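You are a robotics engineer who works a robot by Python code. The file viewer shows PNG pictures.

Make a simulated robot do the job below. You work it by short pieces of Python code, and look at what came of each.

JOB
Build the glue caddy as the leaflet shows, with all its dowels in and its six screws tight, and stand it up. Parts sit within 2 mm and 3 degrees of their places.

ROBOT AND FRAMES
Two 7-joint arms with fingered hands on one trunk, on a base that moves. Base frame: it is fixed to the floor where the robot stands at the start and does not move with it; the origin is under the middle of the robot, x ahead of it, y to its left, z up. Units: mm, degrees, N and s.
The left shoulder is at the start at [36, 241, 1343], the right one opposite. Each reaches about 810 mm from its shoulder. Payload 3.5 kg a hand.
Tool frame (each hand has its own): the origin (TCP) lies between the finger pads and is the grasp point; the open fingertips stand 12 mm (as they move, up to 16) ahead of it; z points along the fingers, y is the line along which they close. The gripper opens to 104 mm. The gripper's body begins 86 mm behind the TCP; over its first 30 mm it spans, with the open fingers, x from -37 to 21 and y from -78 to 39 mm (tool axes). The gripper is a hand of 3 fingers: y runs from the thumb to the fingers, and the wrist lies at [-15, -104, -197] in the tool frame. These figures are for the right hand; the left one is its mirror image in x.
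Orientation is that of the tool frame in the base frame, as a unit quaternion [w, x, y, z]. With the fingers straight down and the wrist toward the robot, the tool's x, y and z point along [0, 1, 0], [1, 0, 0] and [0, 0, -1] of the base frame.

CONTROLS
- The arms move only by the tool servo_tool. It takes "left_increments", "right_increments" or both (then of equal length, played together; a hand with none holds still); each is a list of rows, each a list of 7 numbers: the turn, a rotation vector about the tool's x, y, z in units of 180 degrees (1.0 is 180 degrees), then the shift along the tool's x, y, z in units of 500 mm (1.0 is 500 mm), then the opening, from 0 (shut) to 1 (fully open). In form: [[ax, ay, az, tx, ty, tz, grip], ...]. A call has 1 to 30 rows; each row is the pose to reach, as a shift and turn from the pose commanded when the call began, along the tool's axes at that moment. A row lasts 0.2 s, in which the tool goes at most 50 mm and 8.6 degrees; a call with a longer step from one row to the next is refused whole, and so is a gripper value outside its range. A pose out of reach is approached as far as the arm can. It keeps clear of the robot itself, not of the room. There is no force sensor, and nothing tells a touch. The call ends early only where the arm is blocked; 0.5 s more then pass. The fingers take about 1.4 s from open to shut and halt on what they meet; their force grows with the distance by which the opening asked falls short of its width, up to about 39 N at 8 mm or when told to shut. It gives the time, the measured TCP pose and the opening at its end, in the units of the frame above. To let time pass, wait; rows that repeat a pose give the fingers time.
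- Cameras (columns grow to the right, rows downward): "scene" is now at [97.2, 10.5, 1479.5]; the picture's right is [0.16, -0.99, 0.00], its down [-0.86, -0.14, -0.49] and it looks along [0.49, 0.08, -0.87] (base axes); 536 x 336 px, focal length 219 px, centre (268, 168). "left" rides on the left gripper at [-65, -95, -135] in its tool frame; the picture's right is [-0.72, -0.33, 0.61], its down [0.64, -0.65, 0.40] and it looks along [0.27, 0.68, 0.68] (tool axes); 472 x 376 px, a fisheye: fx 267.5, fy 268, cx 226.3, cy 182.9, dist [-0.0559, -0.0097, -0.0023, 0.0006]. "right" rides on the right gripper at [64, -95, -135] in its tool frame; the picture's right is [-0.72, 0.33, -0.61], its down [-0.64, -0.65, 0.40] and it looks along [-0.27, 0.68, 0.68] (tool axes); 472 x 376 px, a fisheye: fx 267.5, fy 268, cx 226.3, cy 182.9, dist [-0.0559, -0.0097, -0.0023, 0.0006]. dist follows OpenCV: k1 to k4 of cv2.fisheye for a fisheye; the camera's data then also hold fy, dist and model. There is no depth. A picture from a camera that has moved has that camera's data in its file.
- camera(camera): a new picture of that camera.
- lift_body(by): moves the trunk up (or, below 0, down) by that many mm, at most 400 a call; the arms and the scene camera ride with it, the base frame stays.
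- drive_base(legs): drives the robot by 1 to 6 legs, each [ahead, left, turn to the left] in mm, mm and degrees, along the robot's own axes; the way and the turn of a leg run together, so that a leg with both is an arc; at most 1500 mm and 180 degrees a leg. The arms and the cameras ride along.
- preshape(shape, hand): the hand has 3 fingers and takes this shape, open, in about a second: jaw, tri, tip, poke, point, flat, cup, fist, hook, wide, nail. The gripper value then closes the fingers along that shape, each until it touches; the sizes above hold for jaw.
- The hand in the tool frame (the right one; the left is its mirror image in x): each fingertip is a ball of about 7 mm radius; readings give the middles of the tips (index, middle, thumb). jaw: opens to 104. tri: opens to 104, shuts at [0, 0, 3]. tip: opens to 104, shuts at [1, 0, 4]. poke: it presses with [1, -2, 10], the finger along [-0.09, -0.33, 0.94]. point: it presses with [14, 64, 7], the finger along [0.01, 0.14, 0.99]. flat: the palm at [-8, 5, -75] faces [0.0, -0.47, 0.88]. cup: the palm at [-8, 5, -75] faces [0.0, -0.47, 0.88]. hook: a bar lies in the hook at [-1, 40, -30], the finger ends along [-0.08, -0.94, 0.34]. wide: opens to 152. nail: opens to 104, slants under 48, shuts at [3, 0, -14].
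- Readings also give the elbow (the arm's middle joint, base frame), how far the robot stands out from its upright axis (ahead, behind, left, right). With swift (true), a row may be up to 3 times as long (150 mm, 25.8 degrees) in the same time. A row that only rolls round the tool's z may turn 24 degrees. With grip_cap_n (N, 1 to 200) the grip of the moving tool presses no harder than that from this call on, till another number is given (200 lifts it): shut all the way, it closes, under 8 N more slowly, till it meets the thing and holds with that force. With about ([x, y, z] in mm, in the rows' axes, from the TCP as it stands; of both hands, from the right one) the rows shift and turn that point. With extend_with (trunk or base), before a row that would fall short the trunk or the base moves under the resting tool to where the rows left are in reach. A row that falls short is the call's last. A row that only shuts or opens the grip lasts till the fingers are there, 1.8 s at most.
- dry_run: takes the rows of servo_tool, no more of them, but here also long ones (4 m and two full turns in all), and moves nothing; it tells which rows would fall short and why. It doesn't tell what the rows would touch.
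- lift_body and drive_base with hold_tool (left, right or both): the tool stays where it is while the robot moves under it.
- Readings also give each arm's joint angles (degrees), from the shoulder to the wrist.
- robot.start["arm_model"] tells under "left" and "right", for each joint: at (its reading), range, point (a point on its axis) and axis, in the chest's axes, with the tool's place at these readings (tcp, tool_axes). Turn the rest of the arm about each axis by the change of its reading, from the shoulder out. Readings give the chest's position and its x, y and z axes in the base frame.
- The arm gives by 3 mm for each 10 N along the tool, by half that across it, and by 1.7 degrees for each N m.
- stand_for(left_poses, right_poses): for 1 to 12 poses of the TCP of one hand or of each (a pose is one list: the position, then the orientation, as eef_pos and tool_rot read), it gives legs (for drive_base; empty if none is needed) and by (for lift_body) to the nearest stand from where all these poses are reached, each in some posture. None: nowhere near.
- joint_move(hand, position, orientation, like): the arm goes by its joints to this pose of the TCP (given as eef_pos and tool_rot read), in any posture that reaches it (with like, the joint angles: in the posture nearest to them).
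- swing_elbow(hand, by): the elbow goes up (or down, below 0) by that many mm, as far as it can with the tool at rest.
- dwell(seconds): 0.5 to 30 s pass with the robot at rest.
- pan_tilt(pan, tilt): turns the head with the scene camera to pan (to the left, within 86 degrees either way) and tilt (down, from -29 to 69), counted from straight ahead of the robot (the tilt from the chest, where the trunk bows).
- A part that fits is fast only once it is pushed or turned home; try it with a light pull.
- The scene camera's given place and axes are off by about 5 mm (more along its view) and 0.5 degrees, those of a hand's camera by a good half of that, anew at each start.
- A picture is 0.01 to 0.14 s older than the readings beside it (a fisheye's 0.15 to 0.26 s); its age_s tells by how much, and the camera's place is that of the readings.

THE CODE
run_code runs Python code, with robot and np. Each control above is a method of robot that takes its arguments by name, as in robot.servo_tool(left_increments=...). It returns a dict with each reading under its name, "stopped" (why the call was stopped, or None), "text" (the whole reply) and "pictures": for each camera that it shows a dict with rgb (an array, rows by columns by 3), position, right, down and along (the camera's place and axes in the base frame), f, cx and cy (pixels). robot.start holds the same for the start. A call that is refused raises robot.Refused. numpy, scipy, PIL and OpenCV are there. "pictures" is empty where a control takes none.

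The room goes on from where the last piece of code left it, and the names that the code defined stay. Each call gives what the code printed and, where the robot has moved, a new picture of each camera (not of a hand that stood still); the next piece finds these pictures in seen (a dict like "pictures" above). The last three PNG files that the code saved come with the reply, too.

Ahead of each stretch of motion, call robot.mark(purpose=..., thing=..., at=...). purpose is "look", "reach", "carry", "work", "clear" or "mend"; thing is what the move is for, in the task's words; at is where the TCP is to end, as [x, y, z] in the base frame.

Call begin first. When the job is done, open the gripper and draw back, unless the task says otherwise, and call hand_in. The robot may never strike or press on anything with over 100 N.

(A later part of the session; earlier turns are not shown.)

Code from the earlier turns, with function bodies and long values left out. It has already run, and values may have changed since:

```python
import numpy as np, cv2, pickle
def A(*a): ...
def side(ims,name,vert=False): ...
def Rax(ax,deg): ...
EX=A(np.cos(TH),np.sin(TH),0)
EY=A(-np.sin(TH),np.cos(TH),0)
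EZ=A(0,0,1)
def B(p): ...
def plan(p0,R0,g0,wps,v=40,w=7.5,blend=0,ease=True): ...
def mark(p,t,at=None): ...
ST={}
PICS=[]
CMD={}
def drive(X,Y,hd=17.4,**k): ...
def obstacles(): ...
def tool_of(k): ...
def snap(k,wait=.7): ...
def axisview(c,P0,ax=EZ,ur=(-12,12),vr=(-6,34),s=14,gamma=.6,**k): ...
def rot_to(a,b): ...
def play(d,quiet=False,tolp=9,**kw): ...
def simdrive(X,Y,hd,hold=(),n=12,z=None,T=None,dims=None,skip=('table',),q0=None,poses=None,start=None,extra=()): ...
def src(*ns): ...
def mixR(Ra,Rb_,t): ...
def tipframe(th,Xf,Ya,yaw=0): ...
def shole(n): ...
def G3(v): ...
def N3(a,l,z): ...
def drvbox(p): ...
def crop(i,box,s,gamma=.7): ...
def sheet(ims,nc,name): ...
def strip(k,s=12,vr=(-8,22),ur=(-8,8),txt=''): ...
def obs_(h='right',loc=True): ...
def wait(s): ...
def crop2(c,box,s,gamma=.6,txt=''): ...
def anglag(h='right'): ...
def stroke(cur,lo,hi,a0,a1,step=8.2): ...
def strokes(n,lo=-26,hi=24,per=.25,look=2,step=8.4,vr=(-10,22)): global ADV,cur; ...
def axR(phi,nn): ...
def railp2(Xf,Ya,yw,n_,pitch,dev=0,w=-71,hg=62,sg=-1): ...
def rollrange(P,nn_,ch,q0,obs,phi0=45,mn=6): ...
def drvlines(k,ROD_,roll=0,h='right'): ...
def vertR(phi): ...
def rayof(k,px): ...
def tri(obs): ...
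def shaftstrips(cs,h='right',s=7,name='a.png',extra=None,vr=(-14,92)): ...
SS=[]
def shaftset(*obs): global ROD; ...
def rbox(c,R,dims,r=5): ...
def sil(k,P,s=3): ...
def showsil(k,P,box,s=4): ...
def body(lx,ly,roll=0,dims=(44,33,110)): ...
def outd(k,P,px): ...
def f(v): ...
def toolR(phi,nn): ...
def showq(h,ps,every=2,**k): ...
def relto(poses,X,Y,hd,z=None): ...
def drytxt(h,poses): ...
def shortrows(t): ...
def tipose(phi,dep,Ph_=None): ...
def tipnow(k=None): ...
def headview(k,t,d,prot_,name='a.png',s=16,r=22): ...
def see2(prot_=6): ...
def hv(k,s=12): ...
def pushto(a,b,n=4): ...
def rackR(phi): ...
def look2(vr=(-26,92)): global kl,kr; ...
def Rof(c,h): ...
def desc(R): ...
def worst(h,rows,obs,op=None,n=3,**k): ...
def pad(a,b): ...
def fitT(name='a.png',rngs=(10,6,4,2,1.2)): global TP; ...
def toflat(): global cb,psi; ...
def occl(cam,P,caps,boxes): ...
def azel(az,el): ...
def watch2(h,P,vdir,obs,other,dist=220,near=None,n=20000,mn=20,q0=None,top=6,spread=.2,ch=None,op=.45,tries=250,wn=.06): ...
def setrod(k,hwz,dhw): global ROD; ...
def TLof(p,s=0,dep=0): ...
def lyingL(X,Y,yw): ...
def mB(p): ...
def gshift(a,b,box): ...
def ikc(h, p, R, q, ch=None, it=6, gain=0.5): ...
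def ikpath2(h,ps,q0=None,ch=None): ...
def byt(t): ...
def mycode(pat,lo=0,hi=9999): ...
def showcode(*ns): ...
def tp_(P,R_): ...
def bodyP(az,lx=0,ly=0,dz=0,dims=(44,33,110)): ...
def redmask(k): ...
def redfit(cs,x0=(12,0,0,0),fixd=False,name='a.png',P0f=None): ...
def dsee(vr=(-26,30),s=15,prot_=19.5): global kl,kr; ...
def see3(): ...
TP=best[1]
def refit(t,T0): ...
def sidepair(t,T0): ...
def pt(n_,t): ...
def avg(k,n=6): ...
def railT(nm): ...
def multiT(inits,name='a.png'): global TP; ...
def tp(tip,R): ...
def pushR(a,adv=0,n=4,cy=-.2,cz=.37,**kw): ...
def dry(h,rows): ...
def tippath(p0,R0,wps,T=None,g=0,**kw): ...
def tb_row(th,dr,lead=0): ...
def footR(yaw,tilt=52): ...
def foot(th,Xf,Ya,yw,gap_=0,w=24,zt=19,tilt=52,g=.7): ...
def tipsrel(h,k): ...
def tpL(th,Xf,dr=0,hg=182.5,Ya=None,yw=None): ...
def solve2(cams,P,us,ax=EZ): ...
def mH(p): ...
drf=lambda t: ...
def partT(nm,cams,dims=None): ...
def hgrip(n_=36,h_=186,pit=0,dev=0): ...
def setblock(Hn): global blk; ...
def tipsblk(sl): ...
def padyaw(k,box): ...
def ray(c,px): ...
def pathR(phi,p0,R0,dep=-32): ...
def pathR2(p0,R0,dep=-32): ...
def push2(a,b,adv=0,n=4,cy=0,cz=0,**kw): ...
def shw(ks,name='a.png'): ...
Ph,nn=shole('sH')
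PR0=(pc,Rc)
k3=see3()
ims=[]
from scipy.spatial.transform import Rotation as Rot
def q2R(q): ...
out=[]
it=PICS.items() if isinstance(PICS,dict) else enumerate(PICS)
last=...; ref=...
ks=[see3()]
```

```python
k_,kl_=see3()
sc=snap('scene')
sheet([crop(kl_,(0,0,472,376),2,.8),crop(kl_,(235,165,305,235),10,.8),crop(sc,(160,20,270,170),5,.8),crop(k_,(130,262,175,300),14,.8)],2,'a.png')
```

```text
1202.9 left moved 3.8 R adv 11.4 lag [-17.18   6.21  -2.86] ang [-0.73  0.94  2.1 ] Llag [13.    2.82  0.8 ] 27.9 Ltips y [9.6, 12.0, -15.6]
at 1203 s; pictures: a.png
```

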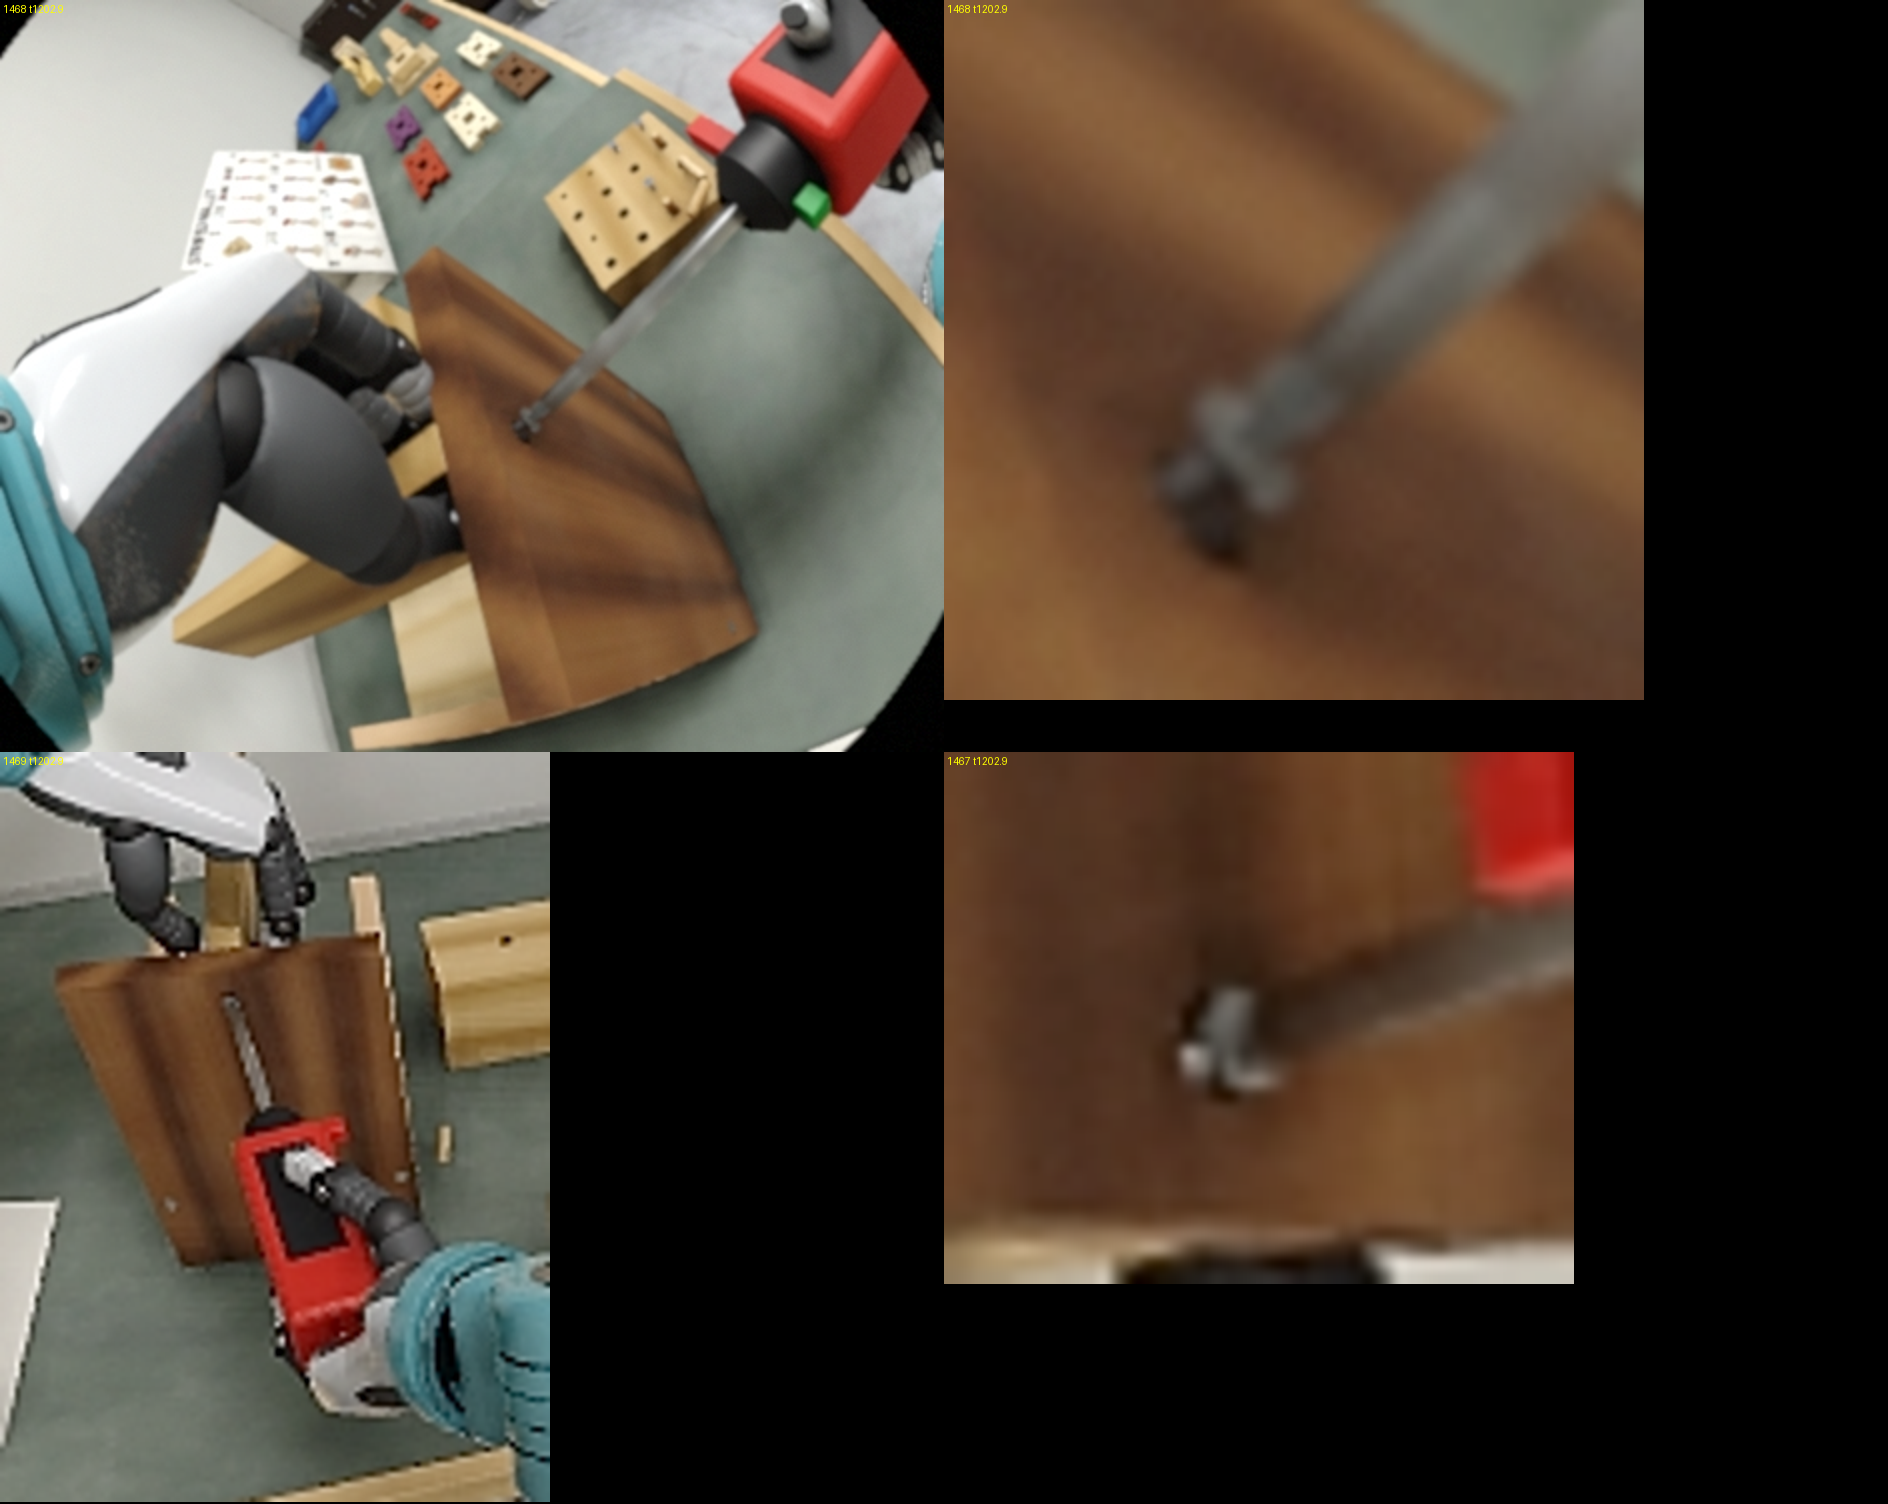

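```python
mark('mend','screw',PR0[0]-nn*12)
push2(-12,0,adv=8,n=7,grip_cap_n=28)
ks=[see3()]
print(ST['r']['right_fingertips'],ST['r']['left_fingertips'],ST['r']['stopped'])
cams=multiT([dict(),dict(Xf=465,Ya=-416,yw=0.),dict(Xf=467,Ya=-412,yw=-3.),dict(Xf=470,Ya=-412,yw=-6.)],name='b.png'); kr,kl,ks_=cams; Ph,nn=shole('sH')
t,d=dsee(prot_=4.8)
```

```text
1205.0 left moved -0.1 R adv -10.7 lag [-1.23 -0.25  0.24] ang [ 0.07  0.26 -0.05] Llag [-0.32  0.1  -1.  ] 31.1 Ltips y [8.1, 12.0, -15.3]
[[7.0, 21.3, 4.0], [-10.5, 28.3, 5.3], [-15.3, -24.6, 1.4]] [[-7.3, 8.1, 2.2], [9.0, 12.0, 4.1], [7.9, -15.3, 1.5]] None
0.39 {'th': 90.0, 'Xf': 458.7, 'Ya': -416.1, 'yw': -3.1}
0.41 {'th': 90.1, 'Xf': 459.8, 'Ya': -416.0, 'yw': -4.1}
0.39 {'th': 91.4, 'Xf': 461.7, 'Ya': -414.9, 'yw': -4.8}
0.65 {'th': 90.1, 'Xf': 463.9, 'Ya': -412.5, 'yw': -8.1}
tip [-12.93 -12.7   -0.29] [98.03 19.76 -0.18] lag [-1.15 -0.49  0.24] [[7.0, 21.3, 4.0], [-10.5, 28.3, 5.3], [-15.3, -24.6, 1.4]]
at 1205 s; pictures: scene, right, left, b.png, a.png
```

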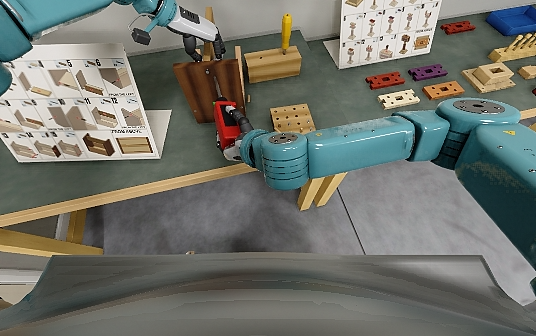

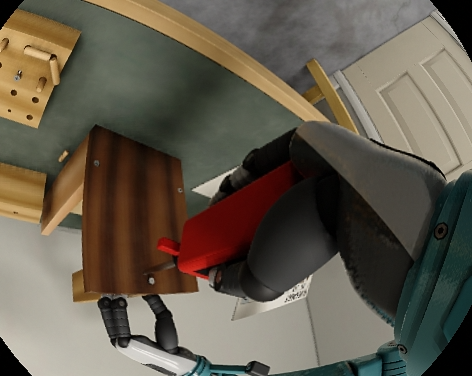

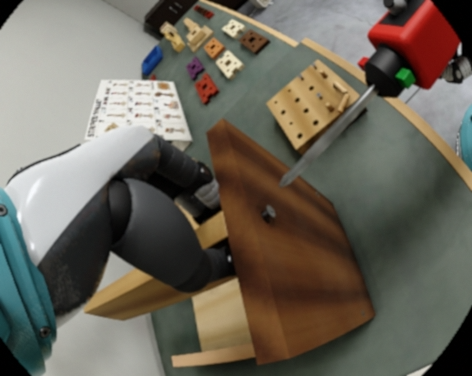

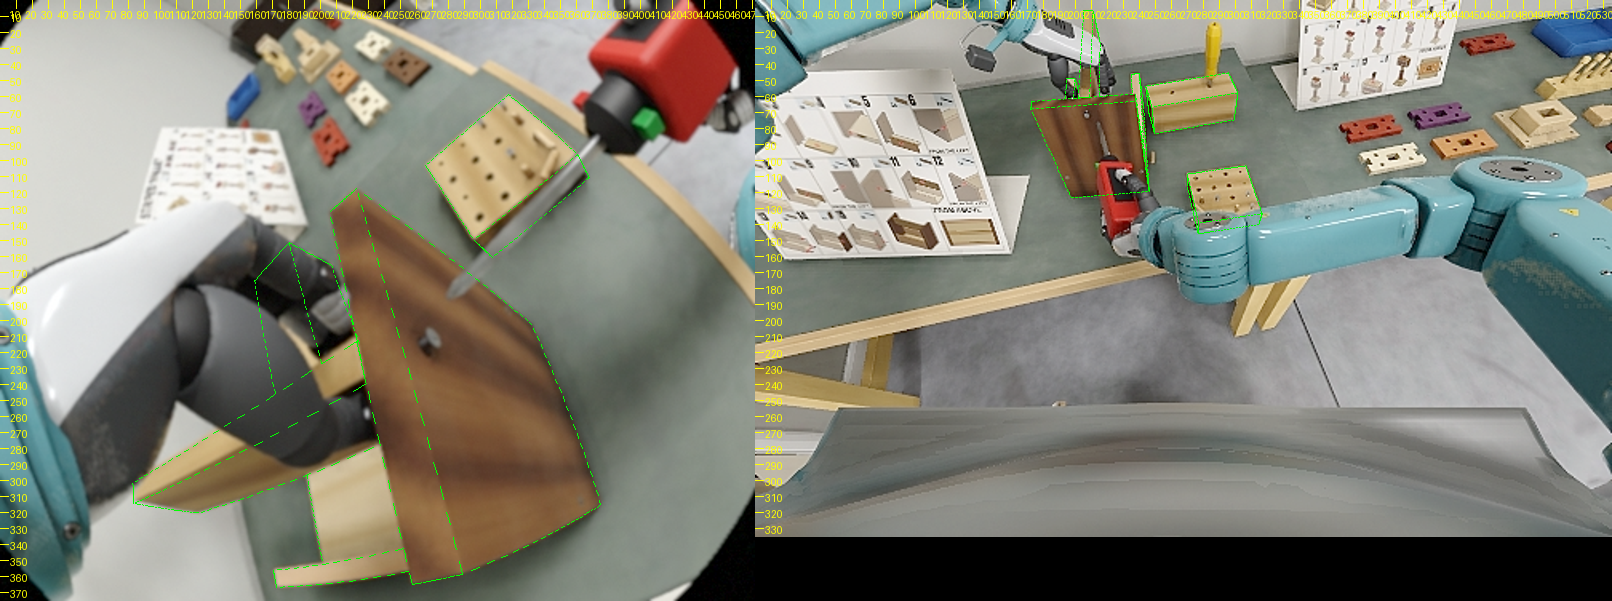

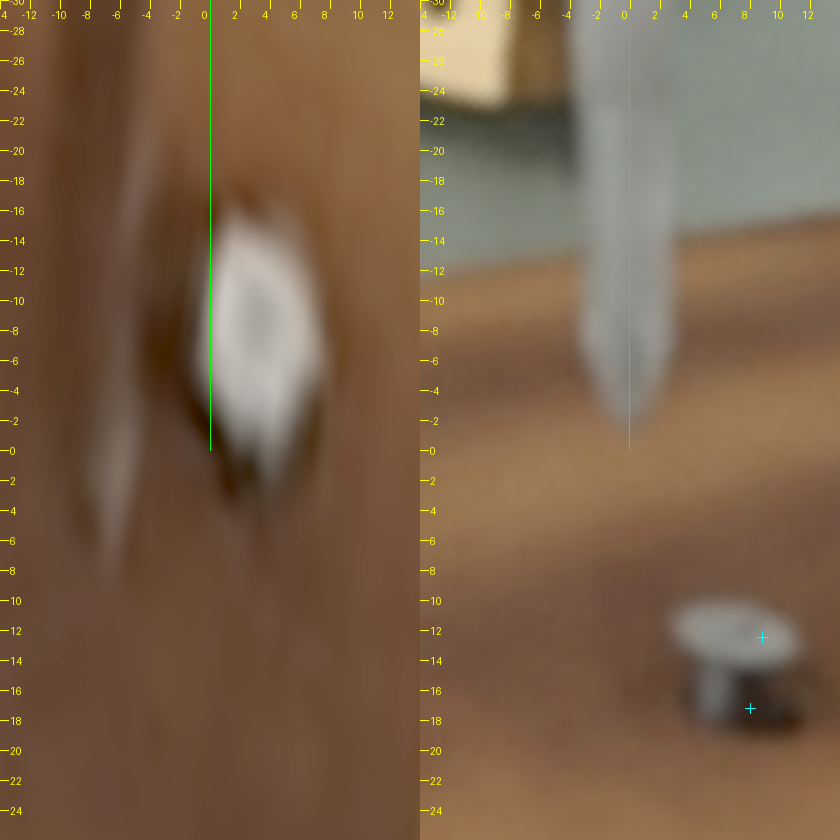

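```python
pl,Rl=CMD['left']; Rl2=Rax(EZ,12)@Rl
rows=[(pl+EX*x+EY*y,mixR(Rl,Rl2,f_),0) for x,y,f_ in ((0,0,0),(3,.5,.3),(9,1.5,.6),(17,3,.85),(26,4.5,1),(35,6,1),(42,7,1))]
print(dry('left',rows),simdrive(-25,-420,3.6,skip=('red',)))
mark('carry','caddy',pl+EX*165)
play({'left':rows},grip_cap_n=200)
cams=multiT([dict(Xf=505,Ya=-410,yw=-2.),dict(Xf=505,Ya=-408,yw=-6.),dict(Xf=505,Ya=-411,yw=2.)],name='b.png'); kr,kl,ks_=cams; print(ST['r']['left_fingertips'])
```

```text
left (75, 'cam', 'leaf', 0.75) part (999,) ik 0 margin 999 end [ 617. -418.  989.]
right (120, 'fing', 'table', 0.17) part (999,) ik 0 margin 999 end [ 426. -442.  988.]
ok 75
left bench [ 535.07 -419.71  988.1 ] off [-2.43 -4.02 -1.4 ] ang [-0.24  0.33 -0.32] open 7.2 q [96.1, 24.1, -100.5, 47.2, 121.3, -52.2, -49.9] elbow [ 270. -176. 1219.]
t 1206.9 robot bench [-145.74 -425.59] head 3.6 chest z 1229.6 stopped None
0.46 {'th': 90.2, 'Xf': 501.4, 'Ya': -410.8, 'yw': -4.2}
0.68 {'th': 90.0, 'Xf': 505.1, 'Ya': -407.3, 'yw': -8.3}
0.47 {'th': 90.8, 'Xf': 507.7, 'Ya': -409.8, 'yw': -2.6}
[[-6.2, 6.0, 1.9], [11.1, 12.5, 4.6], [11.9, -15.2, 0.8]]
at 1207 s; pictures: scene, left, b.png
```

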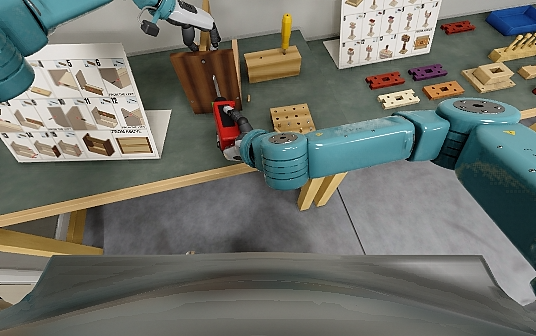

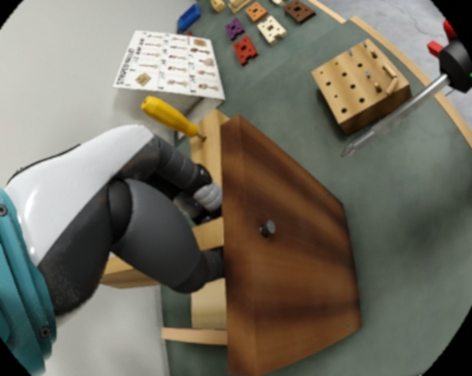

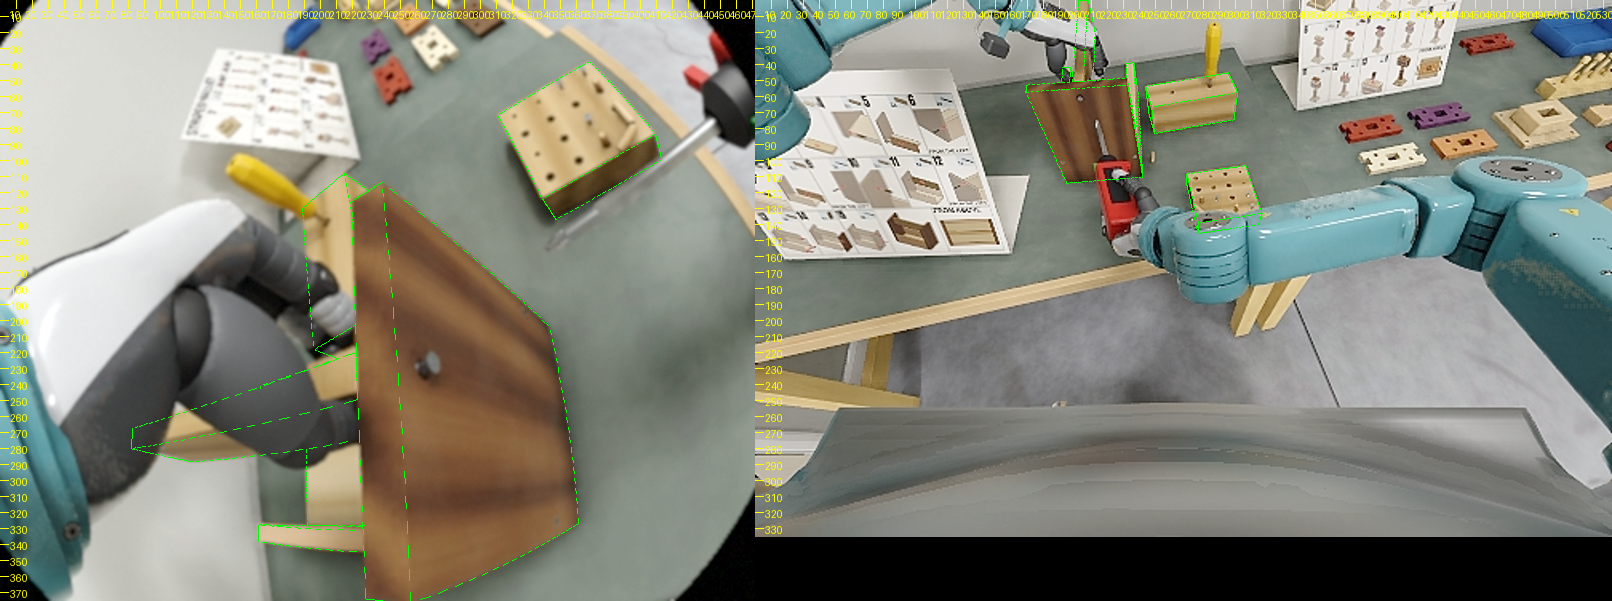

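```python
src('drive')
print(simdrive(-84,-441,3.6,skip=('red',)))
drive(-84,-441,3.6)
cams=multiT([dict(Xf=567,Ya=-423,yw=-2.),dict(Xf=567,Ya=-421,yw=-6.),dict(Xf=567,Ya=-425,yw=2.)],name='b.png'); kr,kl,ks_=cams; print(ST['r']['left_fingertips'],ST['r']['right_fingertips'])
```

```text
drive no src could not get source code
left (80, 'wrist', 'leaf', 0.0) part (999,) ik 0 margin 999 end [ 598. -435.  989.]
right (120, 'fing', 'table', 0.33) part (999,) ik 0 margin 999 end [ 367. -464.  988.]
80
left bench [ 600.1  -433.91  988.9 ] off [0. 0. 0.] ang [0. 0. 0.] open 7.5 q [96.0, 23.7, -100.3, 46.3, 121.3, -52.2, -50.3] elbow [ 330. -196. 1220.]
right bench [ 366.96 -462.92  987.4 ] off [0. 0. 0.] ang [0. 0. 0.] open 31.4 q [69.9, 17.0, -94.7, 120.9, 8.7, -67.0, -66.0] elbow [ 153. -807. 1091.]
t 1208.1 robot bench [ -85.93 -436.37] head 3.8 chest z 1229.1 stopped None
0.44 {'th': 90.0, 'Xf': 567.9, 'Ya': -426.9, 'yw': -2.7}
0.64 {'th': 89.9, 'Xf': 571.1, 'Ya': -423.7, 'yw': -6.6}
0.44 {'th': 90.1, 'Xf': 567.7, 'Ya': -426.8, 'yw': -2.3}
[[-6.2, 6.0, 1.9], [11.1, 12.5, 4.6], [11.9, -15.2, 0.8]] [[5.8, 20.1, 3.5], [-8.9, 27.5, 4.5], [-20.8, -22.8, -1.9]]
at 1208 s; pictures: scene, right, left, b.png
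```

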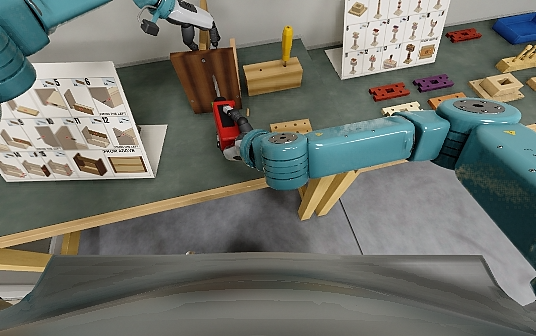

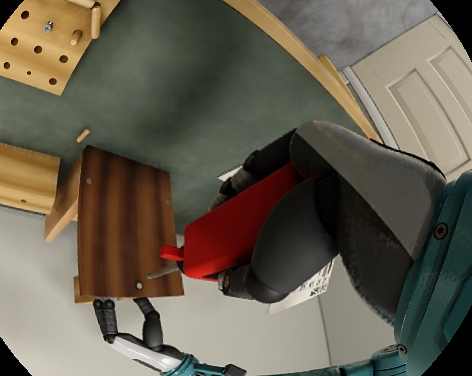

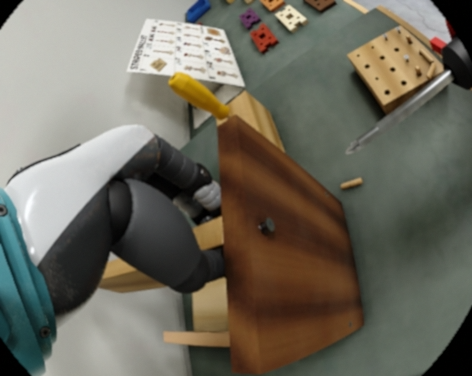

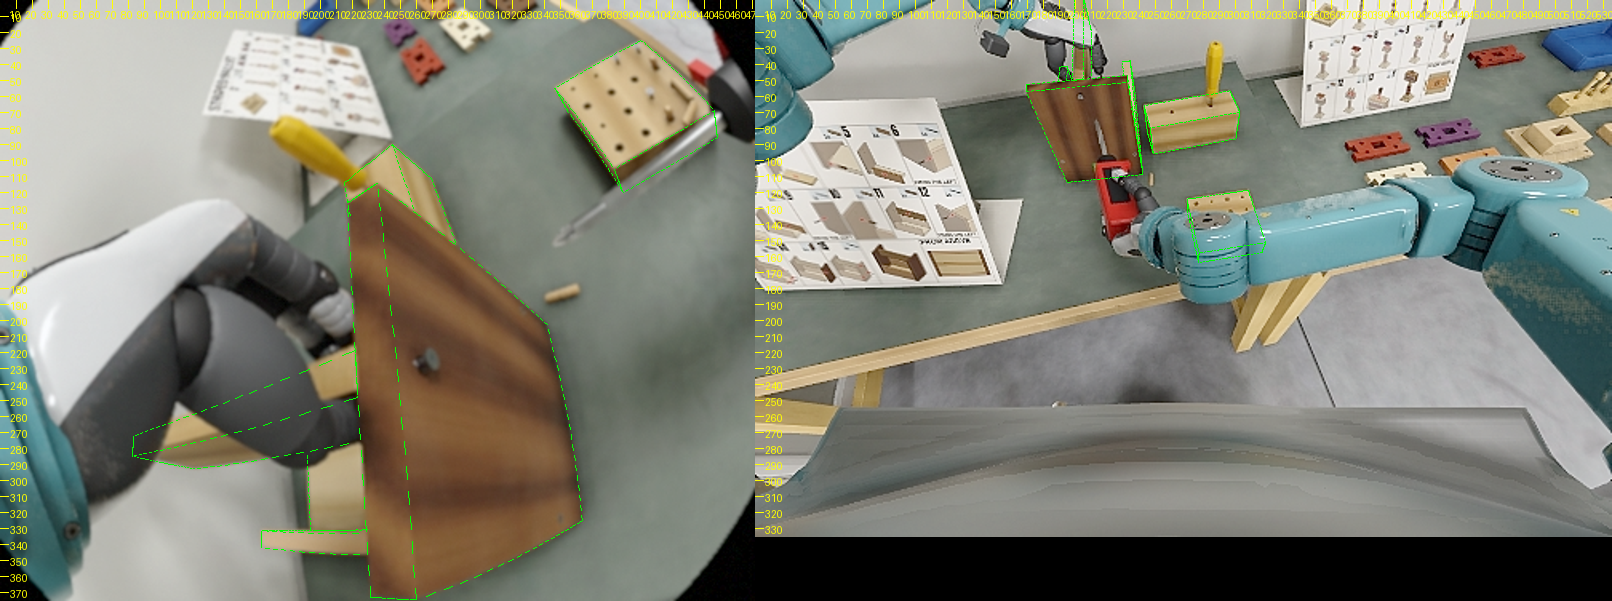

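```python
pl,Rl=CMD['left']
def lrows(rot):
    Rl2=Rax(EZ,rot)@Rl
    return [(pl+EX*x+EY*y,mixR(Rl,Rl2,f_),0) for x,y,f_ in ((0,0,.2),(2,0,.4),(7,-.5,.58),(14,-1,.74),(22,-1.5,.86),(30,-2,.95),(36,-2,1))]
for rot in (18,24):
    rows=lrows(rot); print(rot,dry('left',rows+[(rows[-1][0]+EX*26,rows[-1][1],0)]),ikpath2('left',rows)[-1][0].round(),worst('left',rows,[o_ for o_ in obstacles() if o_.name!='red'],op=.1))
print(robot.start['arm_model']['left'].keys() if isinstance(robot.start['arm_model']['left'],dict) else '')
```

```text
18 ('8 ', 'the arm is stretched') [ 81.  16. -55.  40.  70. -62. -30.] (np.float64(0.0), 38, [(100, 'fore', 'leaf'), (102, 'wrist', 'leaf'), (110, 'cam', 'leaf')])
24 ok [ 81.  18. -57.  45.  67. -61. -19.] (np.float64(0.0), 36, [(100, 'fore', 'leaf'), (102, 'wrist', 'leaf'), (112, 'cam', 'leaf')])
dict_keys(['at', 'range', 'point', 'axis', 'slides', 'tcp', 'tool_axes'])
at 1208 s; pictures: scene
```

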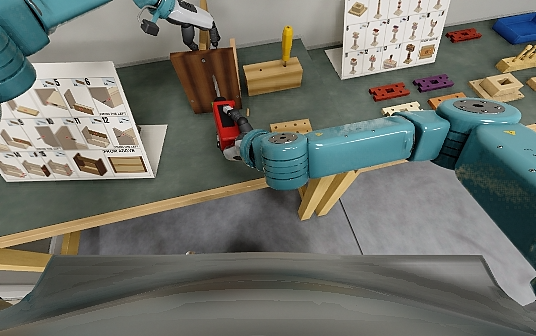

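```python
Rl2=Rax(EZ,22)@Rl
rows=[(pl+EX*x+EY*y,mixR(Rl,Rl2,f_),0) for x,y,f_ in ((0,0,.25),(2,0,.5),(7,-.5,.7),(14,-1,.85),(22,-1.5,.95),(28,-2,1))]
print(dry('left',rows))
play({'left':rows})
cams=multiT([dict(Xf=599,Ya=-427,yw=0.),dict(Xf=599,Ya=-425,yw=-4.),dict(Xf=599,Ya=-424,yw=-7.),dict(Xf=599,Ya=-429,yw=3.)],name='b.png'); kr,kl,ks_=cams; print(ST['r']['left_fingertips'],ST['r']['right_fingertips'])
```

```text
ok
left bench [ 624.34 -436.16  987.1 ] off [-3.76 -0.25 -1.8 ] ang [-0.56  0.96 -0.65] open 7.5 q [98.8, 21.7, -107.7, 47.4, 112.3, -43.1, -21.3] elbow [ 329. -204. 1231.]
t 1209.6 robot bench [ -85.73 -436.43] head 3.8 chest z 1228.3 stopped None
0.7 {'th': 90.1, 'Xf': 591.9, 'Ya': -428.9, 'yw': 1.9}
0.7 {'th': 90.1, 'Xf': 591.9, 'Ya': -428.9, 'yw': 1.9}
0.7 {'th': 90.1, 'Xf': 591.9, 'Ya': -428.9, 'yw': 1.9}
0.7 {'th': 90.1, 'Xf': 591.9, 'Ya': -428.9, 'yw': 1.9}
[[-5.1, 4.7, 0.7], [9.4, 14.2, 3.8], [14.4, -14.4, 0.3]] [[5.8, 20.1, 3.5], [-8.9, 27.5, 4.5], [-20.8, -22.8, -1.9]]
at 1210 s; pictures: scene, left, b.png
```

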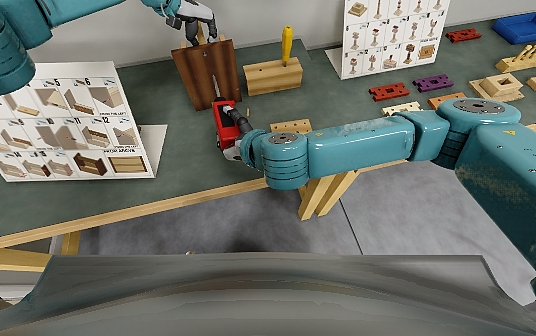

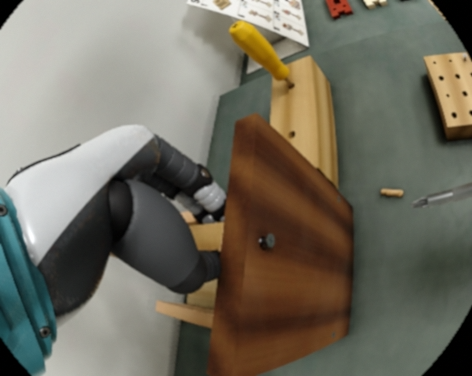

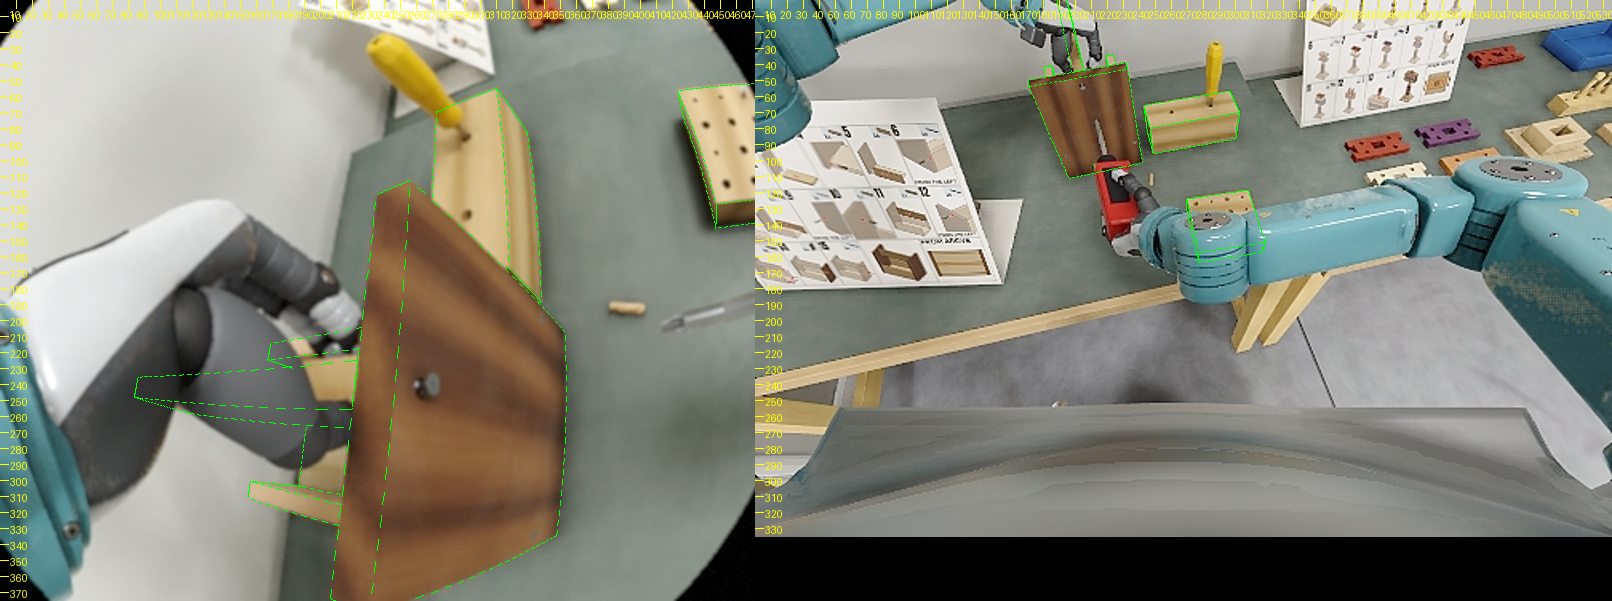

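```python
drive(-58,-431,3.8)
cams=multiT([dict(Xf=620,Ya=-424,yw=1.)],name=None); kr,kl,ks_=cams
o,a,b,n=tipframe(90,TP['Xf'],TP['Ya'],TP['yw']); print([B(o+n*267.7+b*w_).round(1) for w_ in (-80,80)],ST['r']['left_fingertips'])
```

```text
left bench [ 654.12 -430.09  988.7 ] off [0. 0. 0.] ang [0. 0. 0.] open 6.6 q [99.0, 21.6, -107.9, 47.5, 111.9, -42.7, -20.9] elbow [ 357. -199. 1232.]
right bench [ 393.7  -456.52  987.9 ] off [0. 0. 0.] ang [0. 0. 0.] open 30.9 q [69.9, 17.0, -94.7, 120.9, 8.6, -67.0, -66.0] elbow [ 183. -801. 1094.]
t 1210.7 robot bench [ -65.29 -432.05] head 3.6 chest z 1228.7 stopped None
0.7 {'th': 90.0, 'Xf': 621.6, 'Ya': -428.1, 'yw': 7.6}
[array([ 897.5, -471.8,  800.3]), array([ 876.3, -313.2,  800.3])] [[-6.3, 5.0, 1.6], [10.0, 14.4, 4.6], [10.8, -15.2, 1.3]]
at 1211 s; pictures: scene, right, left
```

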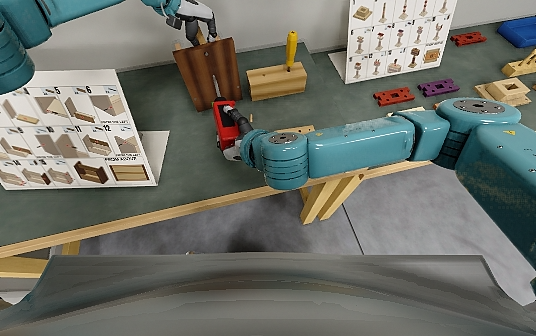

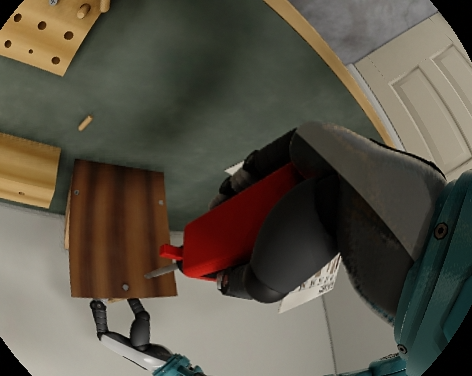

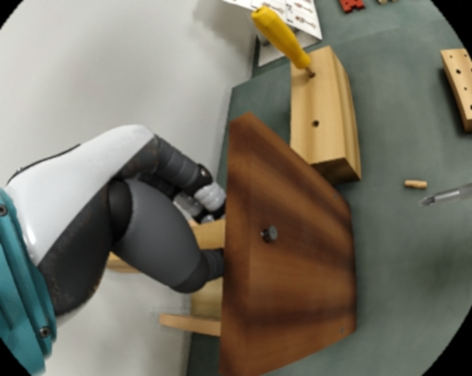

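```python
pl,Rl=CMD['left']; Rl2=Rax(EZ,-24)@Rl
rows=[(pl+EX*x+EY*y,mixR(Rl,Rl2,f_),0) for x,y,f_ in ((1,1,.25),(3,6,.5),(6,14,.7),(9,22,.86),(11,29,.96),(12,33,1))]
print(dry('left',rows))
play({'left':rows})
cams=multiT([dict(Xf=629,Ya=-394,yw=0.),dict(Xf=626,Ya=-396,yw=3.),dict(Xf=626,Ya=-392,yw=-3.)],name='b.png'); kr,kl,ks_=cams
o,a,b,n=tipframe(90,TP['Xf'],TP['Ya'],TP['yw']); print([B(o+n*267.7+b*w_).round(1) for w_ in (-80,80)],ST['r']['left_fingertips'],ST['r']['right_fingertips'])
```

```text
('4, 5, 6 ', 'the arm is stretched')
left bench [ 658.49 -416.47  989.4 ] off [ -7.63 -19.38   0.7 ] ang [-0.24  0.16  5.  ] open 7.6 q [92.2, 9.9, -91.5, 12.9, 122.7, -63.3, -65.8] elbow [ 353. -261. 1204.]
t 1212.3 robot bench [ -65.26 -431.95] head 3.6 chest z 1230.3 stopped None
LAG left [ -7.63 -19.38   0.7 ] t: 1212.3
0.67 {'th': 89.9, 'Xf': 623.7, 'Ya': -415.3, 'yw': 5.3}
0.41 {'th': 89.1, 'Xf': 622.9, 'Ya': -408.9, 'yw': 5.8}
0.67 {'th': 89.9, 'Xf': 623.7, 'Ya': -415.2, 'yw': 5.3}
[array([ 897.6, -470.2,  800.3]), array([ 882.8, -310.8,  800.3])] [[-8.0, 8.5, 2.6], [15.8, 14.1, 4.1], [4.2, -15.1, 1.5]] [[6.9, 19.5, 3.0], [-8.9, 27.5, 4.5], [-20.6, -23.2, -1.3]]
at 1212 s; pictures: scene, left, b.png
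```

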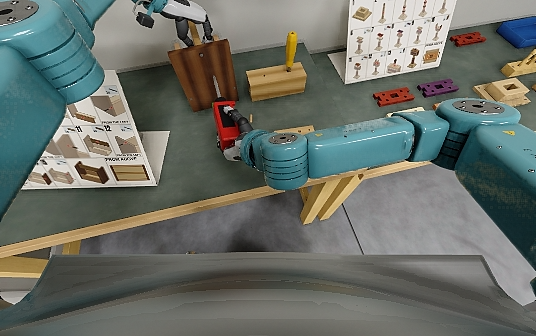

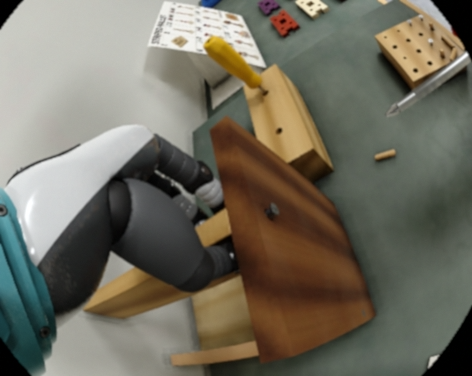

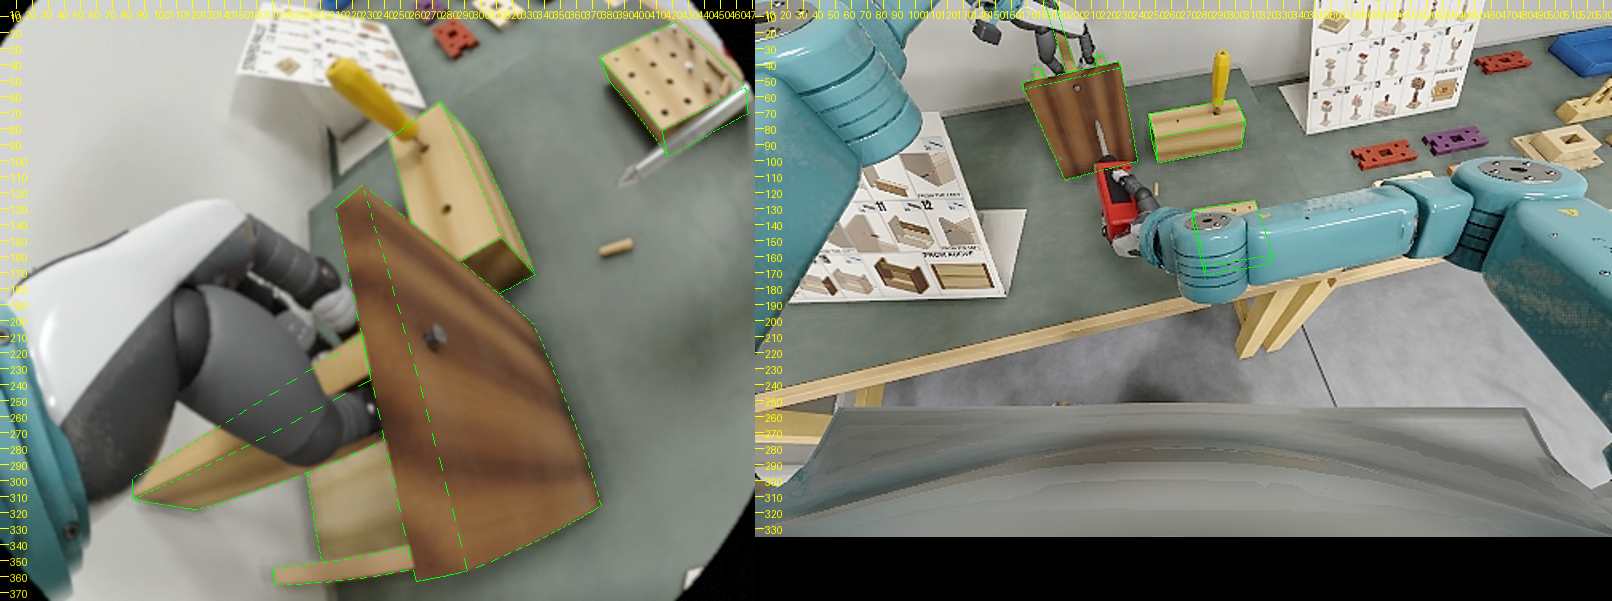

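```python
print(simdrive(-15,-405,3.6,skip=('red',)))
drive(-15,-405,3.6,hold_tool='left')
cams=multiT([dict()],name=None); kr,kl,ks_=cams
o,a,b,n=tipframe(90,TP['Xf'],TP['Ya'],TP['yw']); print([B(o+n*267.7+b*w_).round(1) for w_ in (-80,80)],ST['r']['left_fingertips'],ST['r']['right_fingertips'])
pl,Rl=CMD['left']
rows=[(pl+EX*x+EY*y,Rl,0) for x,y in ((2,3),(4.5,9),(7,16),(9,22),(10,25))]
print(dry('left',rows))
```

```text
left (92, 'fore', 'leaf', 0.75) part (999,) ik 0 margin 999 end [ 707. -389.  988.]
right (119, 'fing', 'table', 0.0) part (999,) ik 0 margin 999 end [ 441. -430.  988.]
92
left bench [ 658.84 -414.7   987.2 ] off [0. 0. 0.] ang [0. 0. 0.] open 9.0 q [97.1, 26.7, -101.3, 56.7, 115.1, -47.6, -38.1] elbow [ 408. -147. 1226.]
right bench [ 442.26 -430.97  987.8 ] off [0. 0. 0.] ang [0. 0. 0.] open 30.7 q [69.9, 17.0, -94.7, 120.9, 8.6, -67.0, -66.0] elbow [ 232. -777. 1095.]
t 1214.2 robot bench [ -11.15 -405.1 ] head 3.4 chest z 1228.3 stopped None
0.65 {'th': 89.9, 'Xf': 624.0, 'Ya': -414.3, 'yw': 5.1}
[array([ 897.7, -470.3,  800.3]), array([ 883.6, -310.9,  800.3])] [[-6.7, 9.0, 2.9], [8.1, 12.0, 3.5], [4.2, -15.1, 1.5]] [[6.9, 19.5, 3.0], [-8.9, 27.5, 4.5], [-20.6, -23.2, -1.3]]
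ok
at 1214 s; pictures: scene, right
```

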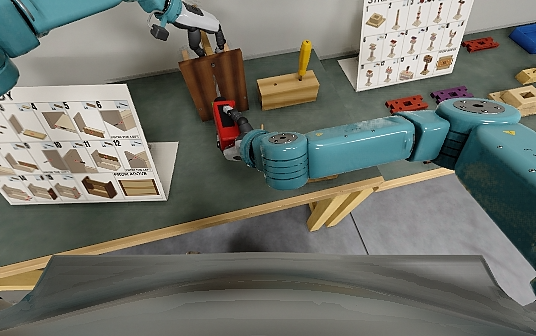

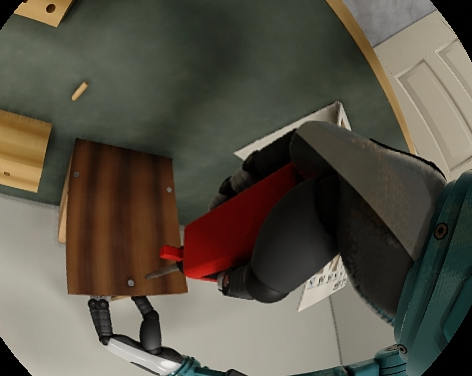

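```python
play({'left':rows})
cams=multiT([dict(Xf=629,Ya=-391,yw=0.),dict(Xf=627,Ya=-393,yw=2.)],name=None); kr,kl,ks_=cams
o,a,b,n=tipframe(90,TP['Xf'],TP['Ya'],TP['yw']); print([B(o+n*267.7+b*w_).round(1) for w_ in (-80,80)],ST['r']['left_fingertips'],ST['r']['right_fingertips'])
Ph,nn=shole('sH')
kr=avg(kr,3); kl=avg(kl,3); ks_=avg(ks_,3)
t,d=shaftstrips([kr,kl,ks_],vr=(-16,84),extra=[Ph,Ph-nn*5],s=10); print(G3(t-Ph),G3(-d*100),[(G3(u),G3(c_['position']-t)) for c_,u in SS[:3]])
```

```text
left bench [ 662.74 -394.54  988.3 ] off [-6.09 -4.85  1.1 ] ang [ 0.01  0.35 -0.36] open 9.2 q [96.1, 28.8, -99.3, 55.4, 116.1, -49.8, -42.1] elbow [ 407. -137. 1220.]
t 1215.6 robot bench [ -11.15 -405.1 ] head 3.3 chest z 1228.1 stopped None
0.64 {'th': 90.0, 'Xf': 630.0, 'Ya': -388.9, 'yw': -0.4}
0.64 {'th': 90.0, 'Xf': 630.0, 'Ya': -388.9, 'yw': -0.4}
[array([ 897.1, -470.9,  800.3]), array([ 898.3, -310.9,  800.3])] [[-7.3, 8.8, 3.2], [8.1, 12.0, 3.5], [6.8, -14.9, 1.2]] [[6.9, 19.5, 3.0], [-8.9, 27.5, 4.5], [-20.6, -23.2, -1.3]]
[-42.13 -19.25  -0.23] [99.81  6.19  0.12] [(array([-0.02,  0.3 ,  0.95]), array([-265.52, -140.49,   38.75])), (array([-0.05,  0.83, -0.56]), array([-25.27,  80.14, 121.45])), (array([-0.06,  1.  ,  0.01]), array([-480.24,  -34.3 ,  373.9 ]))]
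at 1216 s; pictures: scene, left, a.png
```

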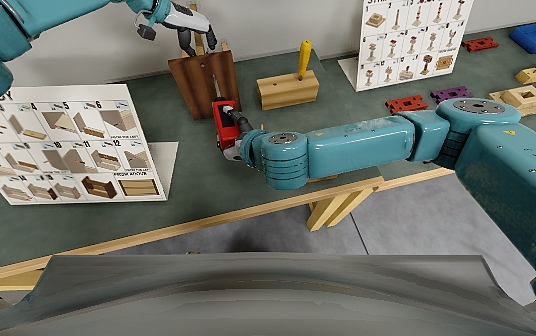

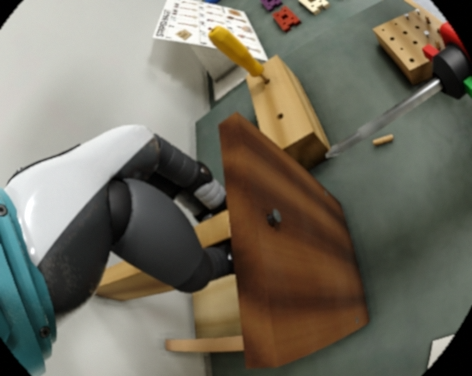

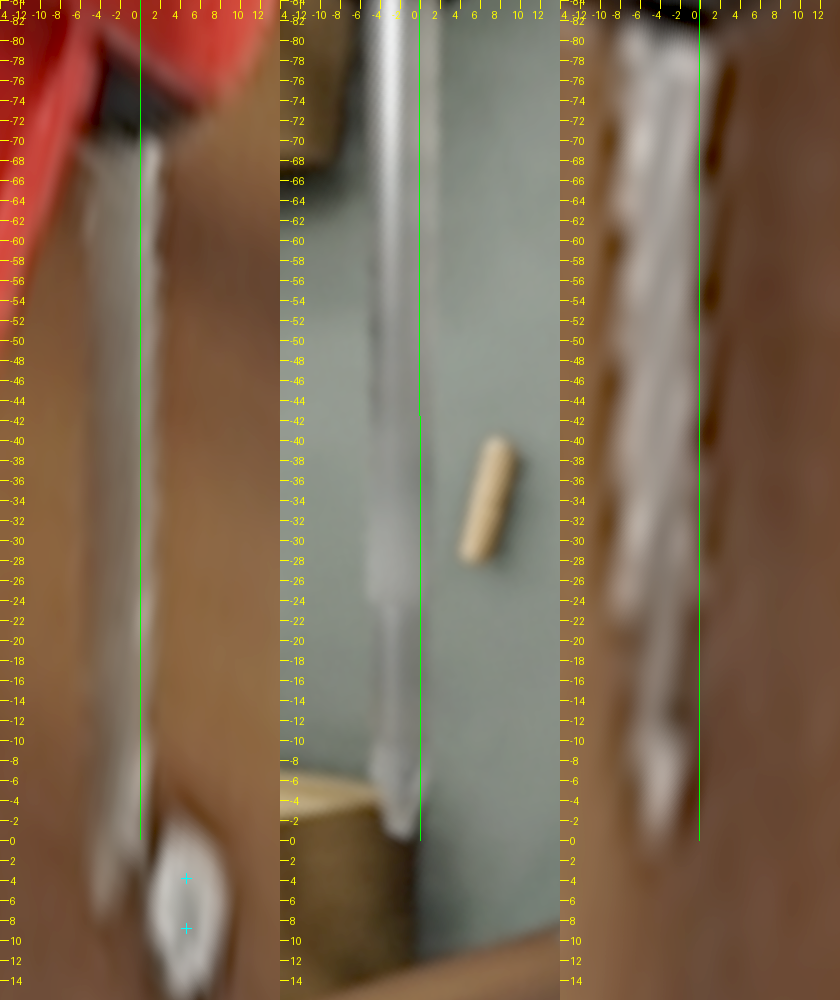

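```python
p,R=tool_of(kr)
pc,Rc=CMD['right']; Q=rot_to(-d,nn); Rn=Q@Rc
tgt_=Ph-nn*12+N3(0,-1,0)
pn=pc+(tgt_-Q@(t-p))-p
rowsR=plan(pc,Rc,0,[(pn,Rn,0)],v=7,w=1.5); print(G3(pn-pc),len(rowsR),dry('right',rowsR+[(pn+nn*45,Rn,0)]))
assert dry('right',rowsR+[(pn+nn*45,Rn,0)])=='ok'
pl,Rl=CMD['left']
a_,b_=pad([(pl-EX*1.5-EY*2,Rl,0),(pl-EX*3-EY*4,Rl,0)],rowsR+[rowsR[-1]]*3)
mark('work','screw',pn+nn*15)
play({'left':a_,'right':b_},grip_cap_n=200)
cams=fitT(name=None,rngs=(4,2,1.2)); kr,kl,ks_=cams; Ph,nn=shole('sH')
kr=avg(kr,3); kl=avg(kl,3); ks_=avg(ks_,3)
t,d=shaftstrips([kr,kl,ks_],vr=(-20,84),extra=[Ph,Ph-nn*5],s=10); print(G3(t-Ph),G3(-d*100),[(G3(u),G3(c_['position']-t)) for c_,u in SS[:3]],ST['r']['right_fingertips'])
```

```text
[29.05 27.23  0.39] 8 ok
left bench [ 662.24 -394.8   988.1 ] off [-3.6  -1.11  0.9 ] ang [-0.12  0.34  0.11] open 9.1 q [96.3, 29.1, -99.6, 56.4, 115.4, -49.2, -40.9] elbow [ 401. -136. 1219.]
right bench [ 471.86 -403.05  988.2 ] off [0.36 0.91 0.01] ang [ 0.16 -0.19 -0.04] open 27.2 q [69.8, 9.0, -93.0, 111.3, 9.1, -68.3, -65.1] elbow [ 248. -737. 1089.]
t 1218.3 robot bench [ -11.12 -405.01] head 3.4 chest z 1228.4 stopped None
0.63 {'th': 90.0, 'Xf': 629.7, 'Ya': -388.8, 'yw': -0.3}
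TCP h,w,n [188.62  -5.02  33.63] tips [[184.9, -15.6, 29.7], [185.7, -13.8, 45.3], [189.5, 11.8, 36.5]] y axis [-0.   -0.95  0.32]
[-11.77  -1.17   1.04] [100.     0.09   0.2 ] [(array([-0.  ,  0.3 ,  0.95]), array([-273.62, -124.19,   38.08])), (array([ 0.  ,  0.89, -0.45]), array([-56.65,  61.2 , 120.04])), (array([-0.  ,  0.99,  0.13]), array([-510.1 ,  -50.54,  372.51]))] [[6.5, 17.6, 2.2], [-8.9, 27.5, 4.5], [-21.8, -23.0, -1.3]]
at 1218 s; pictures: scene, right, a.png
```

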